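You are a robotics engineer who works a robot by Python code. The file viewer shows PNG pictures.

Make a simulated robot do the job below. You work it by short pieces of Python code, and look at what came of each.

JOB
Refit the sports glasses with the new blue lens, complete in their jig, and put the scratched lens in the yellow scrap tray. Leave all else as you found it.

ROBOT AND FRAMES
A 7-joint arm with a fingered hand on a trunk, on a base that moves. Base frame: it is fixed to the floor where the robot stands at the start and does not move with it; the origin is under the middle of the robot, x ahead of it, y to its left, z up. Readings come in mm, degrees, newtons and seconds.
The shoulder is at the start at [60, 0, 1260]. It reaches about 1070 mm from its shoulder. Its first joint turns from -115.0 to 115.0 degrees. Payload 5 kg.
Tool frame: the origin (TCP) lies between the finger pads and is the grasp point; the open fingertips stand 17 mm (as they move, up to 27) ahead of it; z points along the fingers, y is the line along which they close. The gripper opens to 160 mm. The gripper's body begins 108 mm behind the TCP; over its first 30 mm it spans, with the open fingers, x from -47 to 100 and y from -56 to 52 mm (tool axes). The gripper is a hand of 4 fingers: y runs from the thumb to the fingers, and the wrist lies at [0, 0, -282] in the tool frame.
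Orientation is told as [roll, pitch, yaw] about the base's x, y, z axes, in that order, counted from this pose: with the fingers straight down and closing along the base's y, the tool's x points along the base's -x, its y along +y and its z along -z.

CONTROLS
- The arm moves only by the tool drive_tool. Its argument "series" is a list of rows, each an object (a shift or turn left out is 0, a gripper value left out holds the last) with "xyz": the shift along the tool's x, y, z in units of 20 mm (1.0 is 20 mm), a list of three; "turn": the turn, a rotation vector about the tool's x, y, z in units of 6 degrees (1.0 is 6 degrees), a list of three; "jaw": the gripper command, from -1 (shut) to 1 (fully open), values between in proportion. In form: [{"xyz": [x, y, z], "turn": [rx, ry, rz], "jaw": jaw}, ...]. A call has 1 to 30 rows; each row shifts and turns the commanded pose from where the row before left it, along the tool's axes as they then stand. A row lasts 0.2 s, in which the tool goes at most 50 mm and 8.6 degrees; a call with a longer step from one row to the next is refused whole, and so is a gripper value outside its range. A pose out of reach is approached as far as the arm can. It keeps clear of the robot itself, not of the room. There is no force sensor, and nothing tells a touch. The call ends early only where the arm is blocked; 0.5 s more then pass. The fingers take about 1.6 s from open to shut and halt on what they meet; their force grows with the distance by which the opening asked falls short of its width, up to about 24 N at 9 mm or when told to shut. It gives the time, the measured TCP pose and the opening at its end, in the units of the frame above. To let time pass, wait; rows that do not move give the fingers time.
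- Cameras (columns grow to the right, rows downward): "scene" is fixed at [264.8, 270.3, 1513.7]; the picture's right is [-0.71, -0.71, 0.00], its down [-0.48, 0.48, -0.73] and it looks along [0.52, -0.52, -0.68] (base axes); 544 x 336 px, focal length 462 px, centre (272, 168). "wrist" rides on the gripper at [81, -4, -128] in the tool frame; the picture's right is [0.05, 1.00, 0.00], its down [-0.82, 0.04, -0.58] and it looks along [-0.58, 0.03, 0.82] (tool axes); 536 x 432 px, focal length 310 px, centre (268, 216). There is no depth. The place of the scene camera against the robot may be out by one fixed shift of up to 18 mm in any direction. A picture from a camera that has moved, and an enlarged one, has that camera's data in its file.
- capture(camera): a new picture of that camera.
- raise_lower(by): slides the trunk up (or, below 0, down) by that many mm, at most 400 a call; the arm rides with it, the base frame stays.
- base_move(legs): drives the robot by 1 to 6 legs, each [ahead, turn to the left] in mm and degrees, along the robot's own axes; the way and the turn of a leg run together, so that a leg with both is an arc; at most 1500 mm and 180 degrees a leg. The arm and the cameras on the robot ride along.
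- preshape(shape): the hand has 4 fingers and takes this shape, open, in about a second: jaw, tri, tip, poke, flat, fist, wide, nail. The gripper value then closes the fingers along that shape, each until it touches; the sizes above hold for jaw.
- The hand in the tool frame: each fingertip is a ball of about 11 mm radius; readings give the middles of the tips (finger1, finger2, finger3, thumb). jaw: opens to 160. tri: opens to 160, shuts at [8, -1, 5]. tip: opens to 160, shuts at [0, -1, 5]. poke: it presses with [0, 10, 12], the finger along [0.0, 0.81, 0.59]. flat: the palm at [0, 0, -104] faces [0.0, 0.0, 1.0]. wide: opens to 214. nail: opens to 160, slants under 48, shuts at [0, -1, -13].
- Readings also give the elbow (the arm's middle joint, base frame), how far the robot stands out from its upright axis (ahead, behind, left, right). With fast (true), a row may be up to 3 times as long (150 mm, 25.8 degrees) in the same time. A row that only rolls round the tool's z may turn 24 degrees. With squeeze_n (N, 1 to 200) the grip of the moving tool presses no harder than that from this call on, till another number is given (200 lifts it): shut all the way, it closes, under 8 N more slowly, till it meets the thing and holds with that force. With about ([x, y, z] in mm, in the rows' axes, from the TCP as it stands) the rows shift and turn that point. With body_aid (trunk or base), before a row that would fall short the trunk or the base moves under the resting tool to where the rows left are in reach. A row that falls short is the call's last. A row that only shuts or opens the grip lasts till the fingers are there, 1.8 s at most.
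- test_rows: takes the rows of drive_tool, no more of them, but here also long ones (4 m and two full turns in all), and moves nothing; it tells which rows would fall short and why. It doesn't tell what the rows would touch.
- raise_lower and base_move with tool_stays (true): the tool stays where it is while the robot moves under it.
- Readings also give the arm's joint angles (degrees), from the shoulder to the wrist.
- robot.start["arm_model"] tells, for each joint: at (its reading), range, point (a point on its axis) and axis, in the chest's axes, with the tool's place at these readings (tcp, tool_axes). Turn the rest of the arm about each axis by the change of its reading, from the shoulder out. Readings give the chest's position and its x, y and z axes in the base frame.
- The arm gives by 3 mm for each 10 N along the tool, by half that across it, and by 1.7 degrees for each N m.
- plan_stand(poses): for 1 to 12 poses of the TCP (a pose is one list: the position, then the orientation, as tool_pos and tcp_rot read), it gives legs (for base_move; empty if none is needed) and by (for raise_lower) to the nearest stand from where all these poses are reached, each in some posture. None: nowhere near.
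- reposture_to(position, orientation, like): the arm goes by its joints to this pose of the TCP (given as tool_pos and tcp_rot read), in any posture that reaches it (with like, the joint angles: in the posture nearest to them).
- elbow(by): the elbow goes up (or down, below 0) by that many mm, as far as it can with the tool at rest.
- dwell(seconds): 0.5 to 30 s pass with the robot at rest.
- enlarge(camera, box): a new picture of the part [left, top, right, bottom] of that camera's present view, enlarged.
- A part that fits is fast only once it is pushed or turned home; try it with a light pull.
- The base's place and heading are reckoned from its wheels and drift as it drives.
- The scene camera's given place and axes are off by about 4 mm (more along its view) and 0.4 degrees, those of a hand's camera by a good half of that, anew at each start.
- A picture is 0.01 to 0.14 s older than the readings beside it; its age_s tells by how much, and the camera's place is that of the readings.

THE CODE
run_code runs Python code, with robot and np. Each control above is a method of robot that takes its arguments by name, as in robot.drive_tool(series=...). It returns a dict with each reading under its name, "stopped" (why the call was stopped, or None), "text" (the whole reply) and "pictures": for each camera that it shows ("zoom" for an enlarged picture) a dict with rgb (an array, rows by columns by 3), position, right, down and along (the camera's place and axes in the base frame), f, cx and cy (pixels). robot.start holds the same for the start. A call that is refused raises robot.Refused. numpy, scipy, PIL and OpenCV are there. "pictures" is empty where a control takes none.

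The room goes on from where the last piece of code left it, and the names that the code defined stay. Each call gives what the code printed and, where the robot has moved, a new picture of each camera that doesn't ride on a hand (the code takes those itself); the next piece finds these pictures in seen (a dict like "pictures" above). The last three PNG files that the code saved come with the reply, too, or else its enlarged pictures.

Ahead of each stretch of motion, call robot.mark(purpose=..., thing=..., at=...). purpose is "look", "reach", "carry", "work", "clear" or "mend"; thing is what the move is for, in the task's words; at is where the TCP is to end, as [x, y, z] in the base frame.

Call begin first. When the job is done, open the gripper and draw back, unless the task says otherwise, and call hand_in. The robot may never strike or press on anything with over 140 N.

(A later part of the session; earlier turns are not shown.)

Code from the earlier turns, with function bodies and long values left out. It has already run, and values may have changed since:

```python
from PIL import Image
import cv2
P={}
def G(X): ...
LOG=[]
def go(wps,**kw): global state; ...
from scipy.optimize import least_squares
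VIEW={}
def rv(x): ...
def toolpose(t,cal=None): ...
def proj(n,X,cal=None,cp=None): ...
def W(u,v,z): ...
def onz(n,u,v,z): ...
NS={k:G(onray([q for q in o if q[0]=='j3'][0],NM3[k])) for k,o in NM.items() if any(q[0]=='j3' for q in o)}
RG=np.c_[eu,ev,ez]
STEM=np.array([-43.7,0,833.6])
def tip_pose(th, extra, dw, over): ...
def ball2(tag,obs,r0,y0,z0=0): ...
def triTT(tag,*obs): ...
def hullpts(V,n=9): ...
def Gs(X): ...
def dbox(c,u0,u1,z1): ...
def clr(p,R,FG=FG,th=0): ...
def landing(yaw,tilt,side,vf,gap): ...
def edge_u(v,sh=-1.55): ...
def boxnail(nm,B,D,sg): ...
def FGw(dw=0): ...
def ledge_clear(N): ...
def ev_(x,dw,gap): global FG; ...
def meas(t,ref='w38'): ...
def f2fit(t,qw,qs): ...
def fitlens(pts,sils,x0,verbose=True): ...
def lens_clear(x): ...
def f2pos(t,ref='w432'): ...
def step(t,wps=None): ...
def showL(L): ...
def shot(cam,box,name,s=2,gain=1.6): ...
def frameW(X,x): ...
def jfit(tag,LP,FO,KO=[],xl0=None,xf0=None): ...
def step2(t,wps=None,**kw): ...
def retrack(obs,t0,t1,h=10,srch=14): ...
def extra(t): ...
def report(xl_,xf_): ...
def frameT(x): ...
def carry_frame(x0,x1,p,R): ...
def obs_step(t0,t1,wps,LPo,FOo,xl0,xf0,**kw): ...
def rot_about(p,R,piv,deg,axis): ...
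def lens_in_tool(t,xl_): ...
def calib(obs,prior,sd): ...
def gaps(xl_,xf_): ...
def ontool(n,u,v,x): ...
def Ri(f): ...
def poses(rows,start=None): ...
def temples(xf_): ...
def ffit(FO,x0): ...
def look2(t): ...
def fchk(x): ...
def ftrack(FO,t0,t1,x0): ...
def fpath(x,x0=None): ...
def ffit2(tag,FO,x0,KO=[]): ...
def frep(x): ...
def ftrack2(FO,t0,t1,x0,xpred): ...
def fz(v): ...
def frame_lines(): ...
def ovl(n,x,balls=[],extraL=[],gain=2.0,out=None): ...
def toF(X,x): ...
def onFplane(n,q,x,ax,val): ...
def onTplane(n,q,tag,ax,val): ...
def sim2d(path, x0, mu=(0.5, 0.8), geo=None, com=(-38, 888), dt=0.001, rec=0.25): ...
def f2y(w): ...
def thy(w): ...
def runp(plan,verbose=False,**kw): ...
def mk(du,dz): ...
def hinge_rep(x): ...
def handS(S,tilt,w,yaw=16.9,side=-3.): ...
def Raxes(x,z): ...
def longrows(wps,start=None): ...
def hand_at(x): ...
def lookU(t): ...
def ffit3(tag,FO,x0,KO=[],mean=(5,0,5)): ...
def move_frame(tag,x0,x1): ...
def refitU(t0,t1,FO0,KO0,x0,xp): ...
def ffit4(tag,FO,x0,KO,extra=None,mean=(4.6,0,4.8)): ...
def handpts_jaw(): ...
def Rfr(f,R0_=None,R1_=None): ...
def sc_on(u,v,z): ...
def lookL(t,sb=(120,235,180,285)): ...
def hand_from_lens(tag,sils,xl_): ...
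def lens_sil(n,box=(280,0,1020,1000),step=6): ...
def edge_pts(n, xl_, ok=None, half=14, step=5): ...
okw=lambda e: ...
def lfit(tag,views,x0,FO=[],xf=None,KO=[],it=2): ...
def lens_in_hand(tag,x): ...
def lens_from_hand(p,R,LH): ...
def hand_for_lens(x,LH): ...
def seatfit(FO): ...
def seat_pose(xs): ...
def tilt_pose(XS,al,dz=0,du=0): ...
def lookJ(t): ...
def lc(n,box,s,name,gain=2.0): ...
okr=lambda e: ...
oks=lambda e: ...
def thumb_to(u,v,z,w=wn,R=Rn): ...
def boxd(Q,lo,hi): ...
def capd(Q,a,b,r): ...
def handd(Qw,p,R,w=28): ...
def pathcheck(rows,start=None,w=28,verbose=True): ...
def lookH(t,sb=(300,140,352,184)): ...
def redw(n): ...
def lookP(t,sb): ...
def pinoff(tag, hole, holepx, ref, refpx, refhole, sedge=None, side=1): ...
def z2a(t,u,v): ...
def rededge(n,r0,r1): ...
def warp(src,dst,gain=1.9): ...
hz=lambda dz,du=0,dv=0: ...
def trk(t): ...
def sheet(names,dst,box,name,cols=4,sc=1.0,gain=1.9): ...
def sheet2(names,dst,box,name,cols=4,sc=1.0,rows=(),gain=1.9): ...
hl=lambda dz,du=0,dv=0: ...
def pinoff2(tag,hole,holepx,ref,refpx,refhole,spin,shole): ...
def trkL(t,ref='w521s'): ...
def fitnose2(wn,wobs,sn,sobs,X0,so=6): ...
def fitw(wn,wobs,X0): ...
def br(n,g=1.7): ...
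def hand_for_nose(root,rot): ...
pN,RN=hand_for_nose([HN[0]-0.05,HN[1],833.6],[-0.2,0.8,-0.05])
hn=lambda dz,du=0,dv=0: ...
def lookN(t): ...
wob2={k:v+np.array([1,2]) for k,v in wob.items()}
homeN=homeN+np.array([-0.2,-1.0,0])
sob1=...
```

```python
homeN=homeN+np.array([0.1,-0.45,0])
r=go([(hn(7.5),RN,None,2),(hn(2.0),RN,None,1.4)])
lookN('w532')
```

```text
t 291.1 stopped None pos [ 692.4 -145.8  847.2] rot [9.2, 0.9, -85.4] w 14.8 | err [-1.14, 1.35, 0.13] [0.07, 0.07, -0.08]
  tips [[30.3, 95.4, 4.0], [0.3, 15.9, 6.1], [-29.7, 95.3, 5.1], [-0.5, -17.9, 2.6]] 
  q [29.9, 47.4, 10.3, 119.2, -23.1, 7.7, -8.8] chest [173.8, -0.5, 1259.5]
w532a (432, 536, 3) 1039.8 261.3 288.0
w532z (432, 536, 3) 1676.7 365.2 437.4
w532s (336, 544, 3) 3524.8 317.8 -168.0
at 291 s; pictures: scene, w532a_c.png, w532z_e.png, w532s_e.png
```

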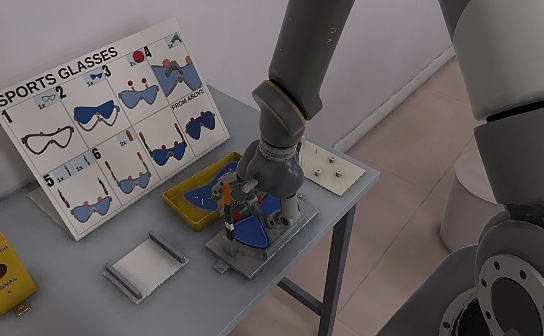

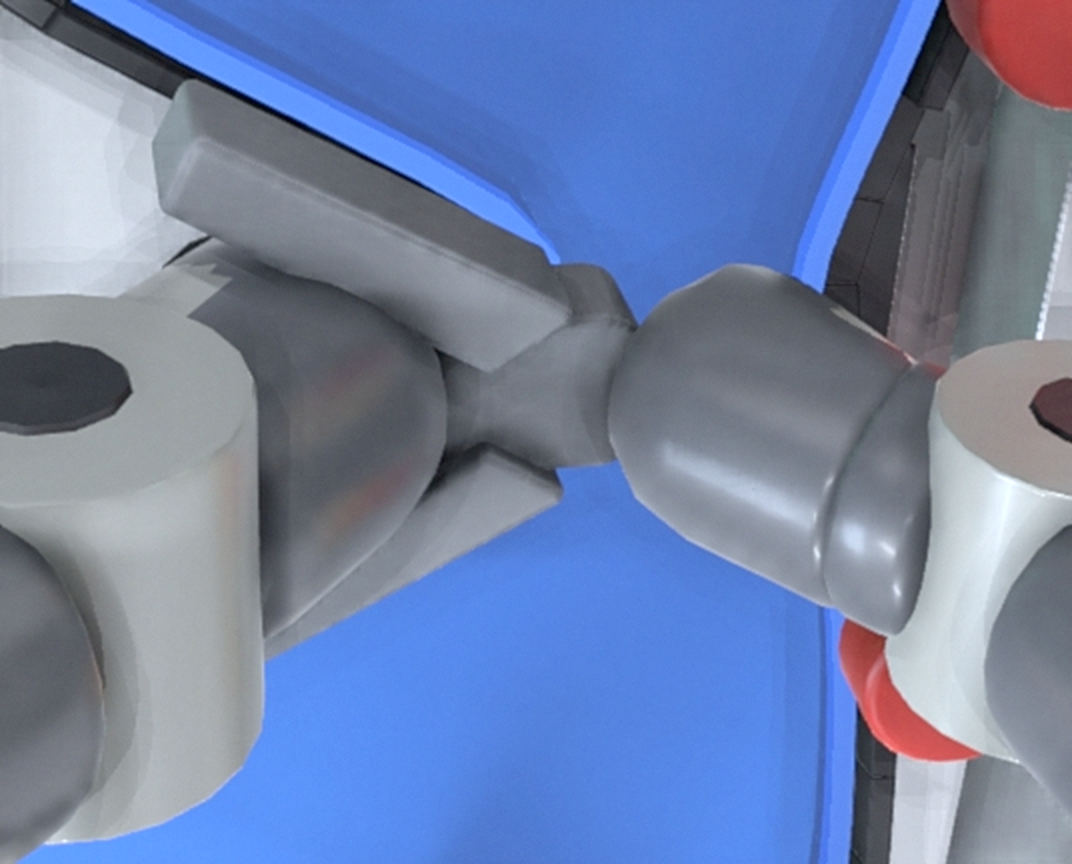

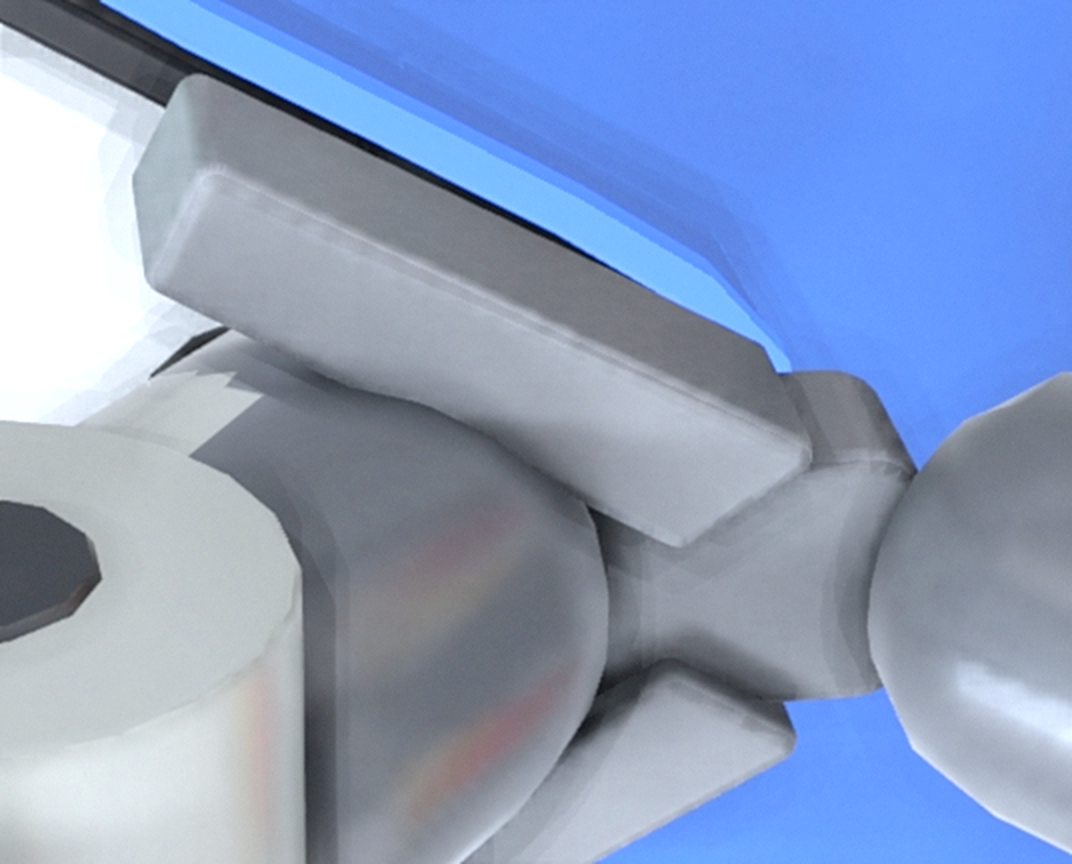

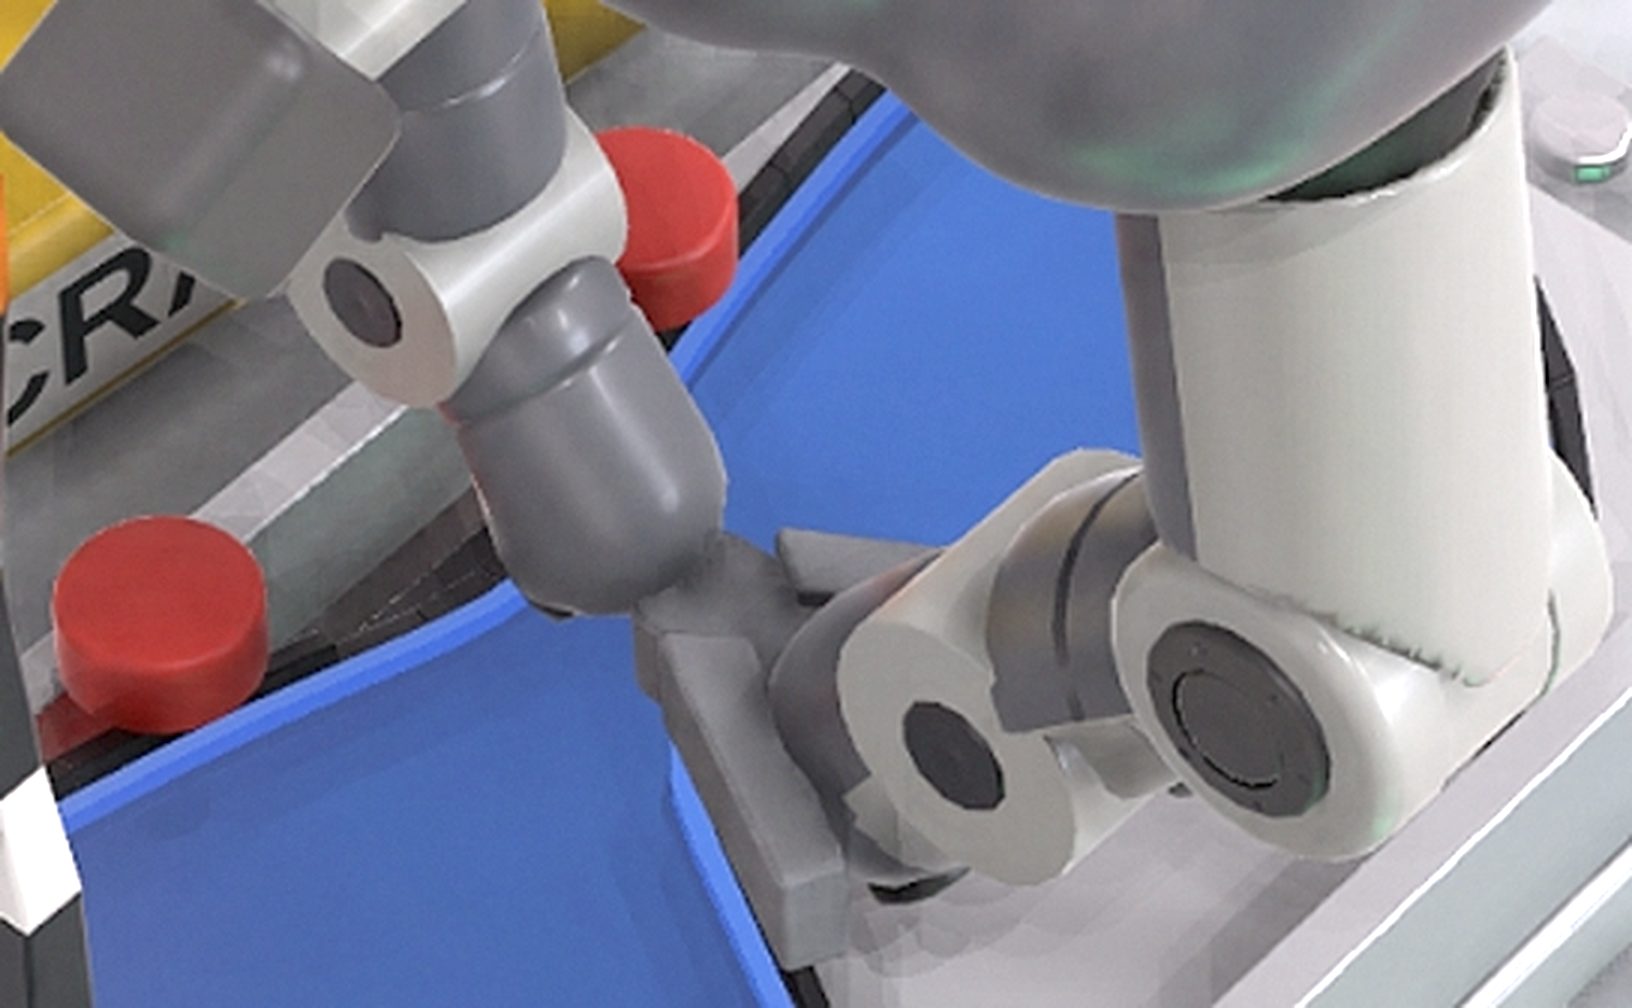

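```python
def track(a,b,boxes,s,rng=30):
    g=lambda n: cv2.cvtColor(P[n]['rgb'],cv2.COLOR_RGB2GRAY).astype(np.float32)
    A=g(a);B=g(b); out={}
    for k,bx in boxes.items():
        x0,y0,x1,y1=[int(v/s) for v in bx]; tp=A[y0:y1,x0:x1]
        X0=max(x0-rng,0);Y0=max(y0-rng,0)
        r=cv2.matchTemplate(B[Y0:y1+rng,X0:x1+rng],tp,cv2.TM_CCOEFF_NORMED); j,i=np.unravel_index(r.argmax(),r.shape)
        M=np.eye(2,3,dtype=np.float32); M[0,2]=X0+i; M[1,2]=Y0+j
        try: _,M=cv2.findTransformECC(tp,B,M,cv2.MOTION_TRANSLATION,(3,50,1e-5),None,1)
        except Exception as e: pass
        out[k]=(round(float(M[0,2]-x0)*s,1),round(float(M[1,2]-y0)*s,1))
    return out
SB={'f2cap':(310,195,410,305),'thcap':(895,640,1015,770),'thcap2':(1140,560,1345,780),'Lr':(650,575,745,625),'Rr':(765,470,830,510),'Lt':(785,810,850,860),'pinL':(40,500,280,740),'pinR':(660,115,750,300)}
print(track('w531s','w532s',SB,3))
SB0={'f2cap':(290,0,385,100),'thcap':(885,440,1005,570),'thcap2':(1135,345,1340,560),'Lr':(638,376,733,426),'Rr':(750,270,815,310)}
print(track('w530s','w531s',SB0,3,80))
for d in ((1,0,0),(0,1,0),(0,0,1)):
    print(d,[np.round(proj('w531s',W(*(np.array(p)+d)))-proj('w531s',W(*p)),1) for p in ((-37,7,853),(-75,12,885))])
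WB={'Lt':(120,60,260,300),'Lr':(660,400,830,560),'Rr':(640,650,810,780),'thcap':(0,490,120,650)}
print(track('w531z','w532z',WB,2,6))
```

```text
{'f2cap': (2.6, 50.9), 'thcap': (-1.4, 49.4), 'thcap2': (-3.2, 52.4), 'Lr': (1.9, 48.9), 'Rr': (-0.4, 47.8), 'Lt': (-0.8, 45.6), 'pinL': (-0.4, -0.1), 'pinR': (-0.1, 0.2)}
{'f2cap': (22.3, 204.6), 'thcap': (11.2, 203.1), 'thcap2': (6.1, 212.4), 'Lr': (17.4, 197.7), 'Rr': (14.2, 197.4)}
(1, 0, 0) [array([-9.1, -5.9]), array([-9.7, -6.2])]
(0, 1, 0) [array([-8. ,  6.9]), array([-8.2,  7.2])]
(0, 0, 1) [array([-0.1, -8.1]), array([ 0.1, -8.5])]
{'Lt': (3.5, 32.7), 'Lr': (0.9, 0.9), 'Rr': (0.9, 0.4), 'thcap': (1.0, 0.4)}
at 291 s; pictures: none, as the robot has not moved
```

```python
robot.mark(purpose='work',thing='nose piece',at=[float(v) for v in hn(-1)])
r=go([(hn(-2.0,0,-0.2),RN,None,1.4)],squeeze_n=20)
lookN('w533')
SB2={k:(b[0],b[1]+49,b[2],b[3]+49) if not k.startswith('pin') else b for k,b in SB.items()}
print(track('w532s','w533s',SB2,3)); print(track('w532z','w533z',WB,2,16))
```

```text
t 292.0 stopped None pos [ 692.5 -147.5  843.5] rot [9.3, 1.0, -85.4] w 14.0 | err [-1.06, -0.15, 0.43] [0.18, -0.02, -0.08]
  tips [[29.7, 93.9, 4.8], [-0.1, 16.9, 5.3], [-30.1, 95.3, 4.1], [-0.5, -17.9, 2.6]] 
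  q [29.8, 47.8, 10.1, 119.1, -23.0, 7.1, -8.7] chest [173.3, -0.4, 1259.6]
w533a (432, 536, 3) 1039.8 261.3 288.0
w533z (432, 536, 3) 1676.7 365.2 437.4
w533s (336, 544, 3) 3524.8 317.8 -168.0
{'f2cap': (6.8, 25.4), 'thcap': (-1.6, 19.0), 'thcap2': (-0.9, 23.0), 'Lr': (4.9, 17.0), 'Rr': (5.8, 19.7), 'Lt': (6.4, 23.5), 'pinL': (-0.2, -0.0), 'pinR': (-0.1, -0.1)}
{'Lt': (-6.0, 14.1), 'Lr': (-2.4, 7.2), 'Rr': (-2.3, 7.6), 'thcap': (13.4, 1.2)}
at 292 s; pictures: scene, w533a_c.png, w533z_e.png, w533s_e.png
```

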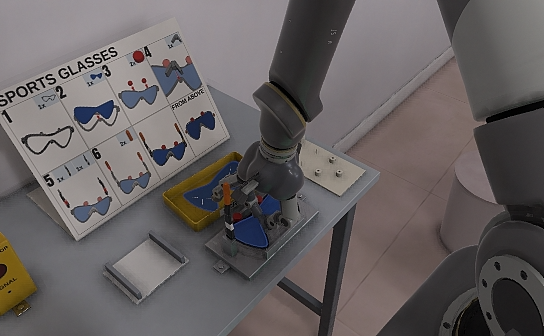

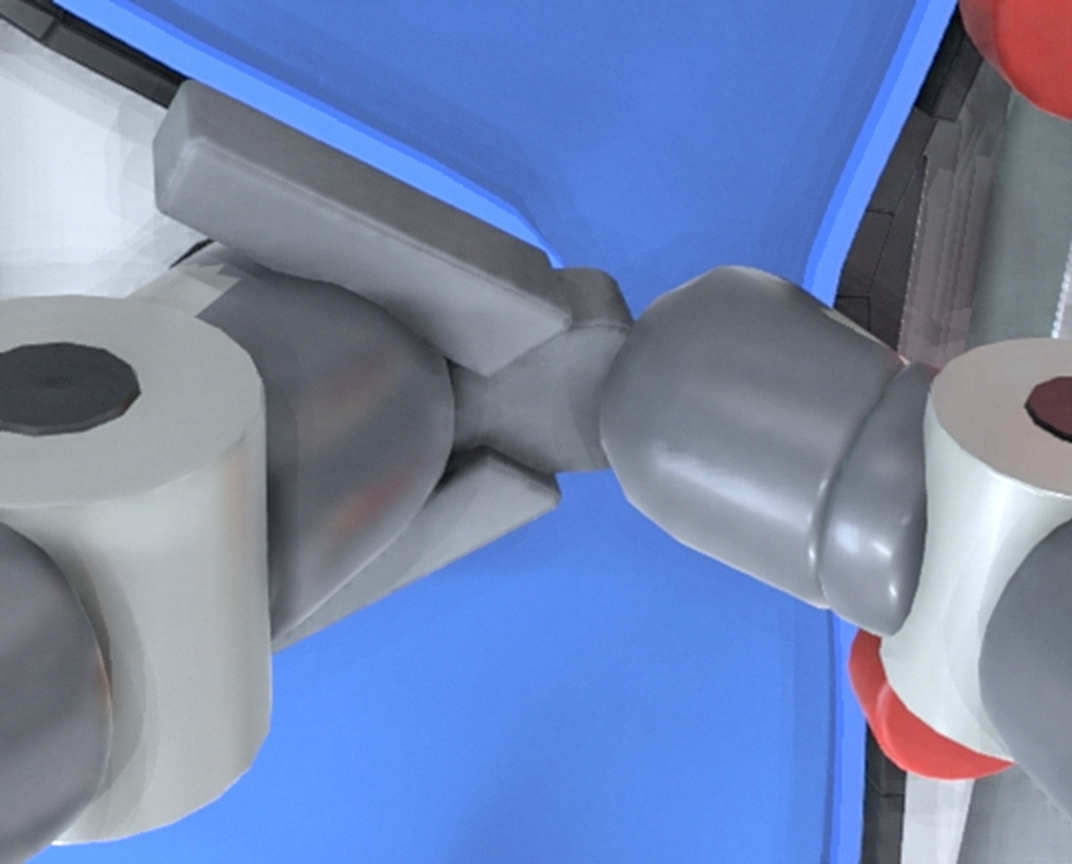

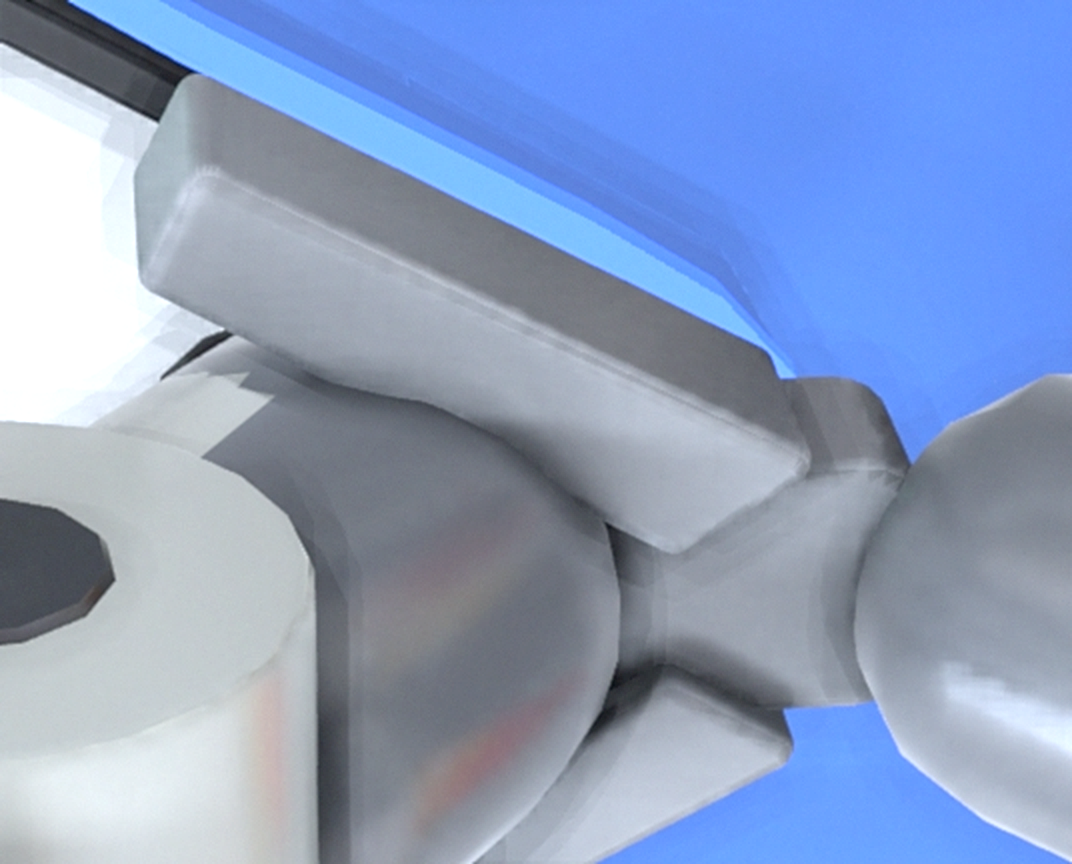

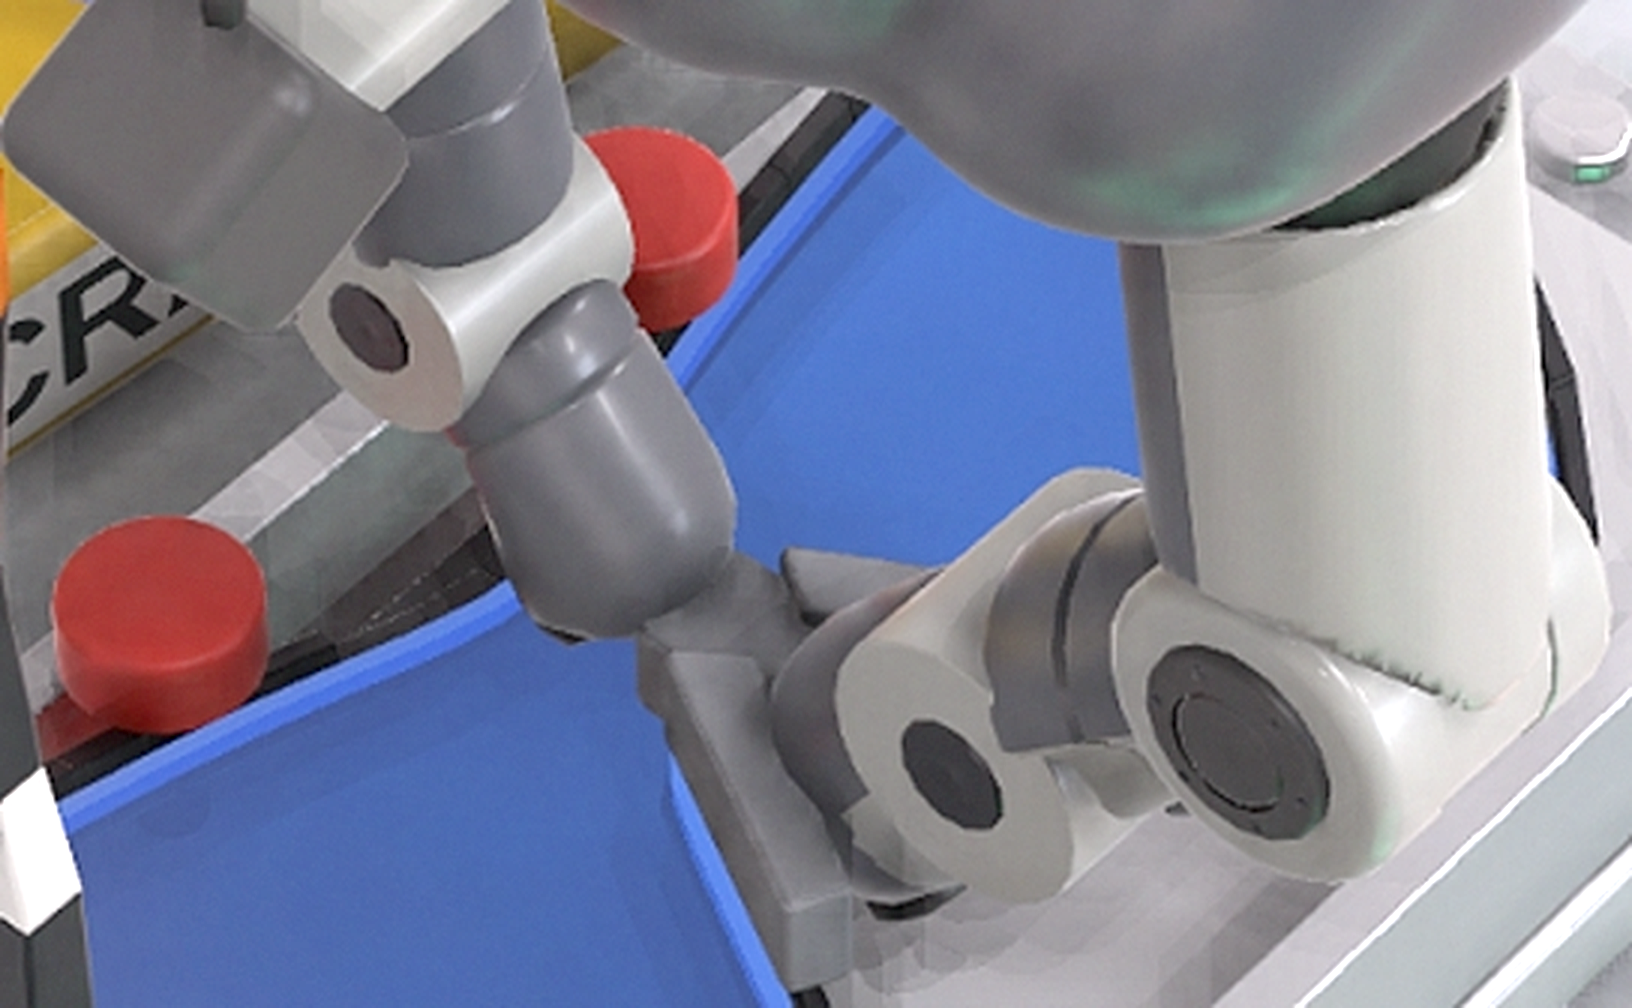

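```python
r=go([(hn(-10.6,0,-0.2),RN,None,1.8),(hn(-10.6,0,-0.2),RN,None,1),(hn(-10.6,0,-0.2),RN,None,1),(hn(-10.6,0,-0.2),RN,None,1)],squeeze_n=22)
lookN('w534')
SB3={k:(b[0]+4,b[1]+22,b[2]+4,b[3]+22) if not k.startswith('pin') else b for k,b in SB2.items()}
print(track('w533s','w534s',SB3,3)); print(track('w533z','w534z',WB,2,16))
```

```text
t 293.7 stopped None pos [ 692.4 -146.6  841.5] rot [9.5, 0.9, -85.4] w 14.8 | err [-1.16, 0.75, 7.03] [0.1, -0.23, -0.08]
  tips [[29.7, 93.9, 4.8], [0.0, 16.8, 4.4], [-30.1, 95.3, 4.1], [0.0, -16.9, 3.0]] 
  q [29.5, 48.2, 9.8, 119.0, -22.9, 6.6, -8.5] chest [172.9, 0.5, 1260.3]
w534a (432, 536, 3) 1039.8 261.3 288.0
w534z (432, 536, 3) 1676.7 365.2 437.4
w534s (336, 544, 3) 3524.8 317.8 -168.0
{'f2cap': (-0.5, 16.7), 'thcap': (1.5, 15.0), 'thcap2': (5.7, 25.1), 'Lr': (1.3, 0.4), 'Rr': (-0.4, -0.2), 'Lt': (-0.3, -0.3), 'pinL': (0.2, -0.6), 'pinR': (-0.1, -0.5)}
{'Lt': (16.8, 18.3), 'Lr': (22.7, 21.9), 'Rr': (22.0, 22.7), 'thcap': (15.6, 6.7)}
at 294 s; pictures: scene, w534a_c.png, w534z_e.png, w534s_e.png
```

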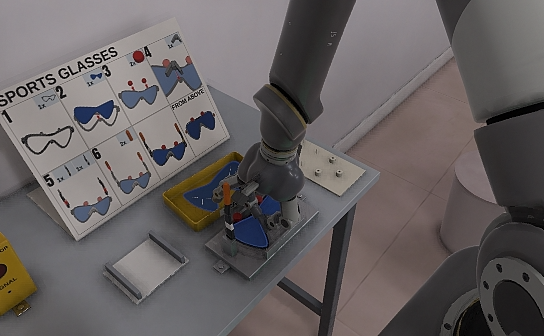

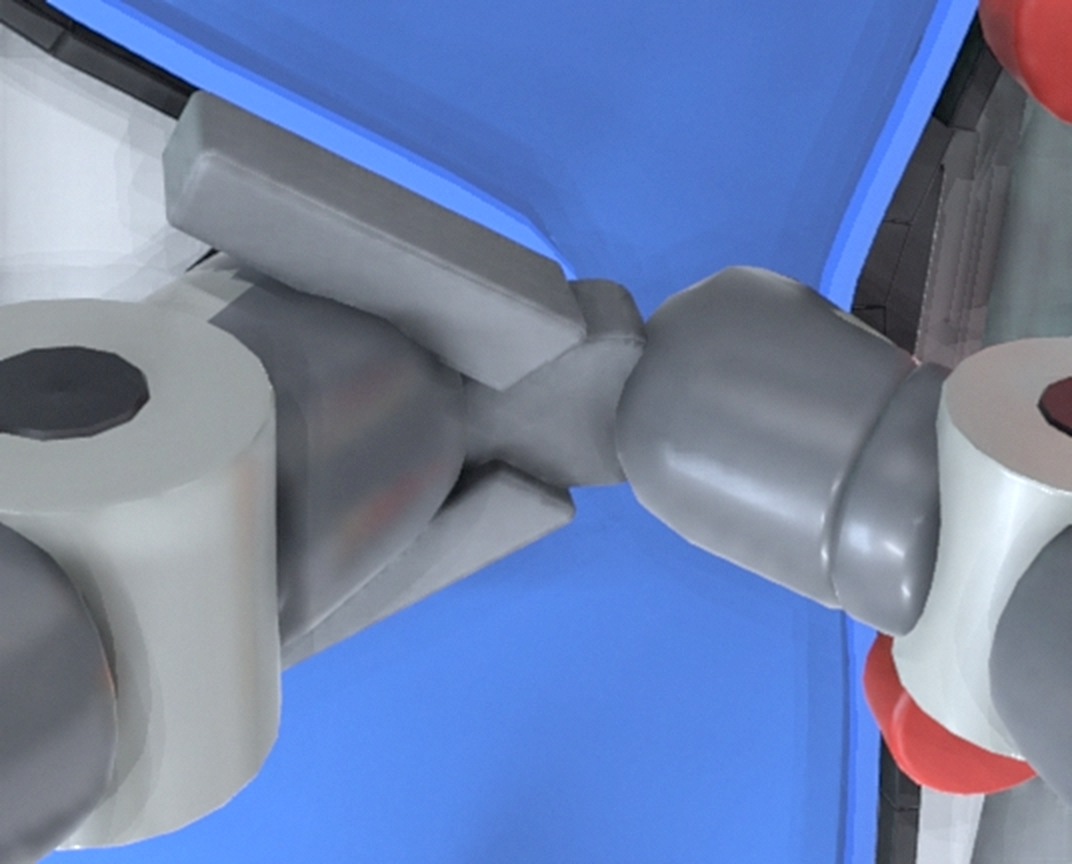

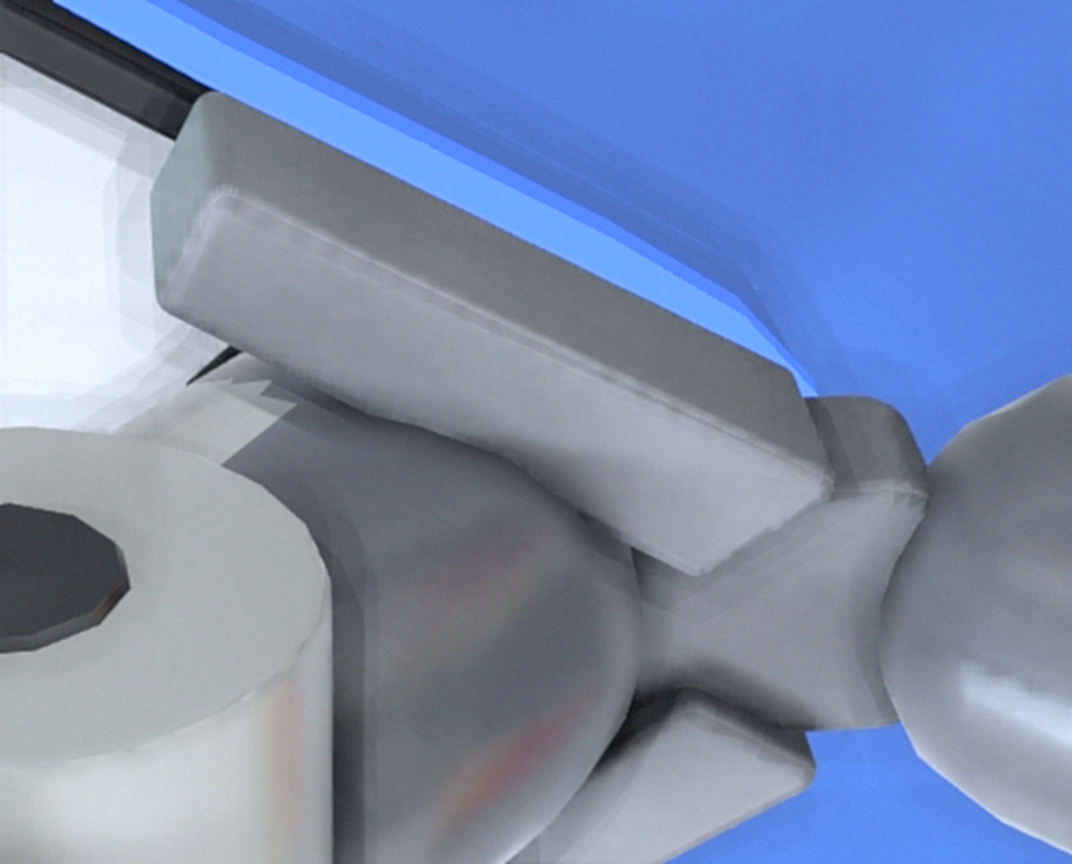

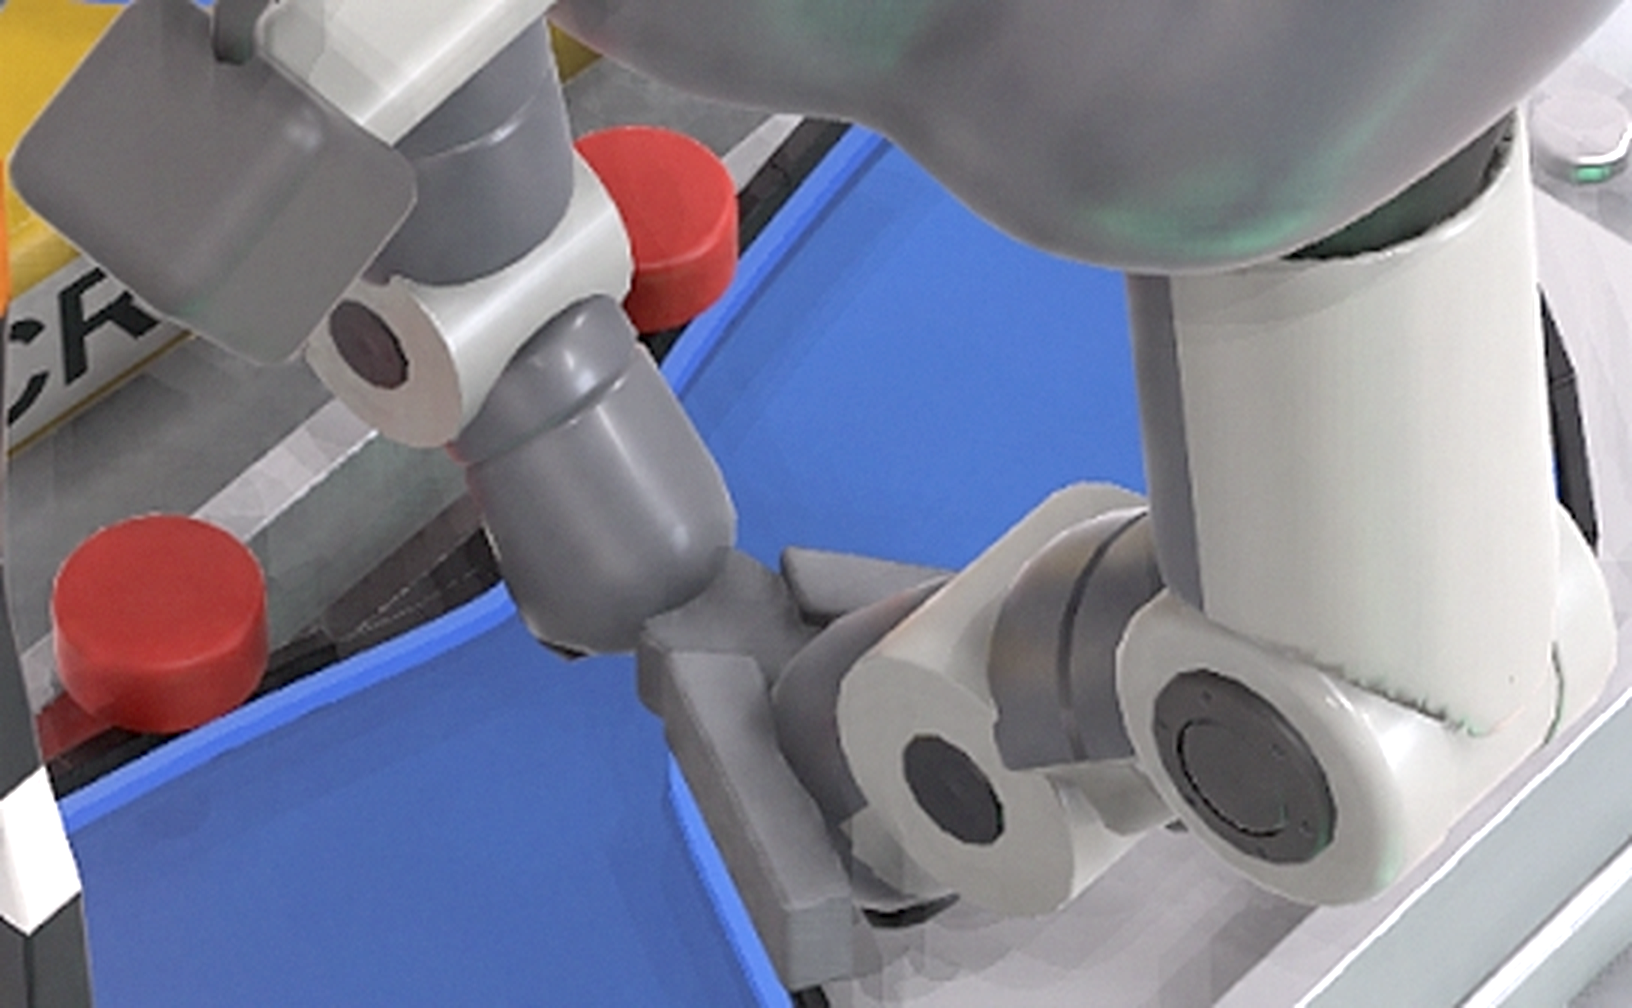

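```python
for L in LOG:
    e=np.array(L[3])-L[1]
    if L[0]>215 and e[2]>1.2: print(round(L[0],1),G(L[1]),np.round(e,2),L[5])
def trackw(a,b,dst,boxes,rng=20):
    g=lambda n: cv2.cvtColor(warp(n,dst),cv2.COLOR_RGB2GRAY).astype(np.float32)
    A=g(a);B=g(b); out={}
    for k,(x0,y0,x1,y1) in boxes.items():
        tp=A[y0:y1,x0:x1]; X0=max(x0-rng,0);Y0=max(y0-rng,0)
        r=cv2.matchTemplate(B[Y0:y1+rng,X0:x1+rng],tp,cv2.TM_CCOEFF_NORMED); j,i=np.unravel_index(r.argmax(),r.shape)
        out[k]=(int(X0+i-x0),int(Y0+j-y0),round(float(r.max()),2))
    return out
print(trackw('j3','w530s','w531s',{'seamR':(980,700,1040,775),'rimR':(1400,680,1560,760),'rimTop':(800,20,900,130),'bossb':(805,790,850,830),'pinL':(40,500,280,740),'pinR':(700,130,760,280),'rimB':(260,600,420,680),'post':(1545,90,1625,190)}))
sheet2(['j3','w534s'],'w531s',(600,500,900,1008),'cmpN',cols=2,sc=2,rows=(547,650,907,985))
Image.fromarray(warp('j3','w531s')).save('j3w.png')
```

```text
239.7 [  0.3  -28.34 840.53] [-0.19 -1.17  5.77] 15.0
250.0 [  0.1  -28.04 838.8 ] [ 0.13 -1.95  6.5 ] 13.7
271.8 [ -0.41  30.56 838.4 ] [-1.75 -0.08  6.9 ] 13.1
293.7 [-40.41  -0.91 834.47] [-1.16  0.75  7.03] 14.8
{'seamR': (20, 3, 0.81), 'rimR': (0, 3, 0.96), 'rimTop': (20, -14, 0.96), 'bossb': (1, 5, 0.5), 'pinL': (4, 2, 0.85), 'pinR': (4, 3, 0.91), 'rimB': (3, 3, 0.84), 'post': (3, 0, 0.8)}
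at 294 s; pictures: cmpN.png, j3w.png
```

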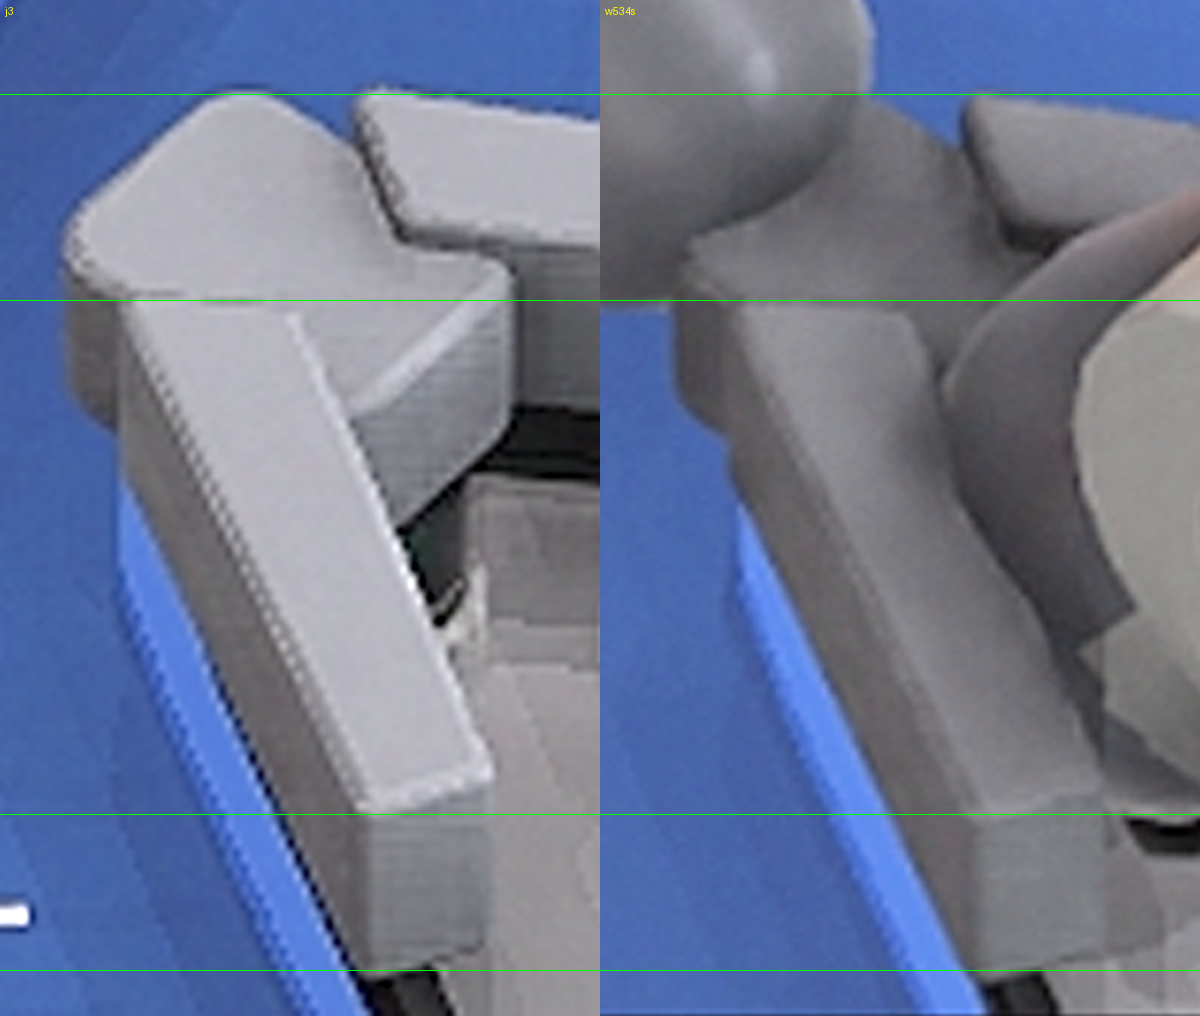

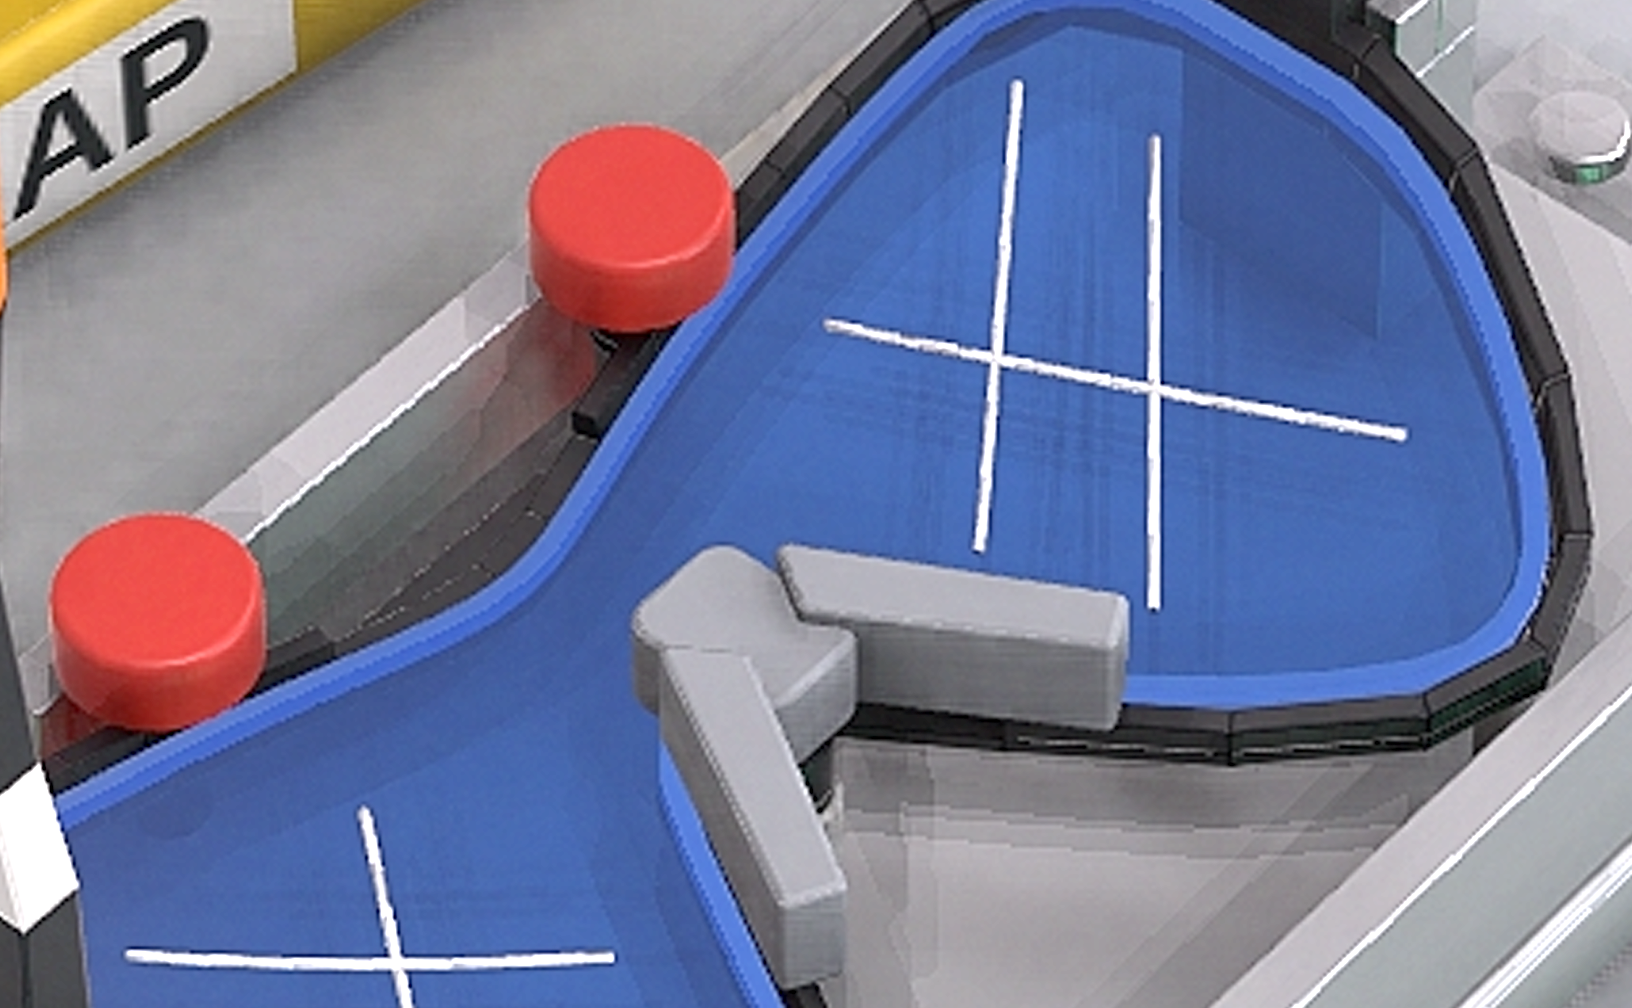

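```python
robot.mark(purpose='work',thing='nose piece',at=[float(v) for v in hn(1.5)])
r=go([(hn(-2.5,0,-0.2),RN,None,2.7),(hn(1.7,0,-0.2),RN,None,1.4)],squeeze_n=12)
lookN('w535')
SB4=dict(SB3); SB4.update({'rimR':(1555,330,1605,560),'rimB':(270,610,420,680),'temple':(0,760,85,940),'post':(1545,90,1625,190)})
print(track('w533s','w535s',SB4,3)); print(track('w533z','w535z',WB,2,16))
```

```text
t 295.2 stopped None pos [ 691.6 -147.   847. ] rot [9.1, 1.1, -85.4] w 13.9 | err [-1.96, 0.35, 0.23] [0.27, 0.19, -0.08]
  tips [[29.7, 93.9, 4.8], [0.4, 16.7, 6.5], [-30.1, 95.3, 4.1], [-0.4, -18.1, 3.8]] 
  q [30.0, 47.4, 10.3, 119.2, -23.1, 7.7, -8.9] chest [173.3, -0.5, 1260.4]
w535a (432, 536, 3) 1039.8 261.3 288.0
w535z (432, 536, 3) 1676.7 365.2 437.4
w535s (336, 544, 3) 3524.8 317.8 -168.0
{'f2cap': (-1.3, -22.9), 'thcap': (3.6, -21.3), 'thcap2': (4.4, -22.5), 'Lr': (-0.3, -20.8), 'Rr': (-0.5, -22.0), 'Lt': (-1.6, -24.2), 'pinL': (1.0, -12.2), 'pinR': (0.6, -12.5), 'rimR': (1.9, -27.1), 'rimB': (6.2, -15.2), 'temple': (-12.4, -28.2), 'post': (-0.0, 0.0)}
{'Lt': (8.4, 3.3), 'Lr': (10.5, -1.7), 'Rr': (9.8, -1.8), 'thcap': (2.0, 0.4)}
at 295 s; pictures: scene, w535a_c.png, w535z_e.png, w535s_e.png
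```

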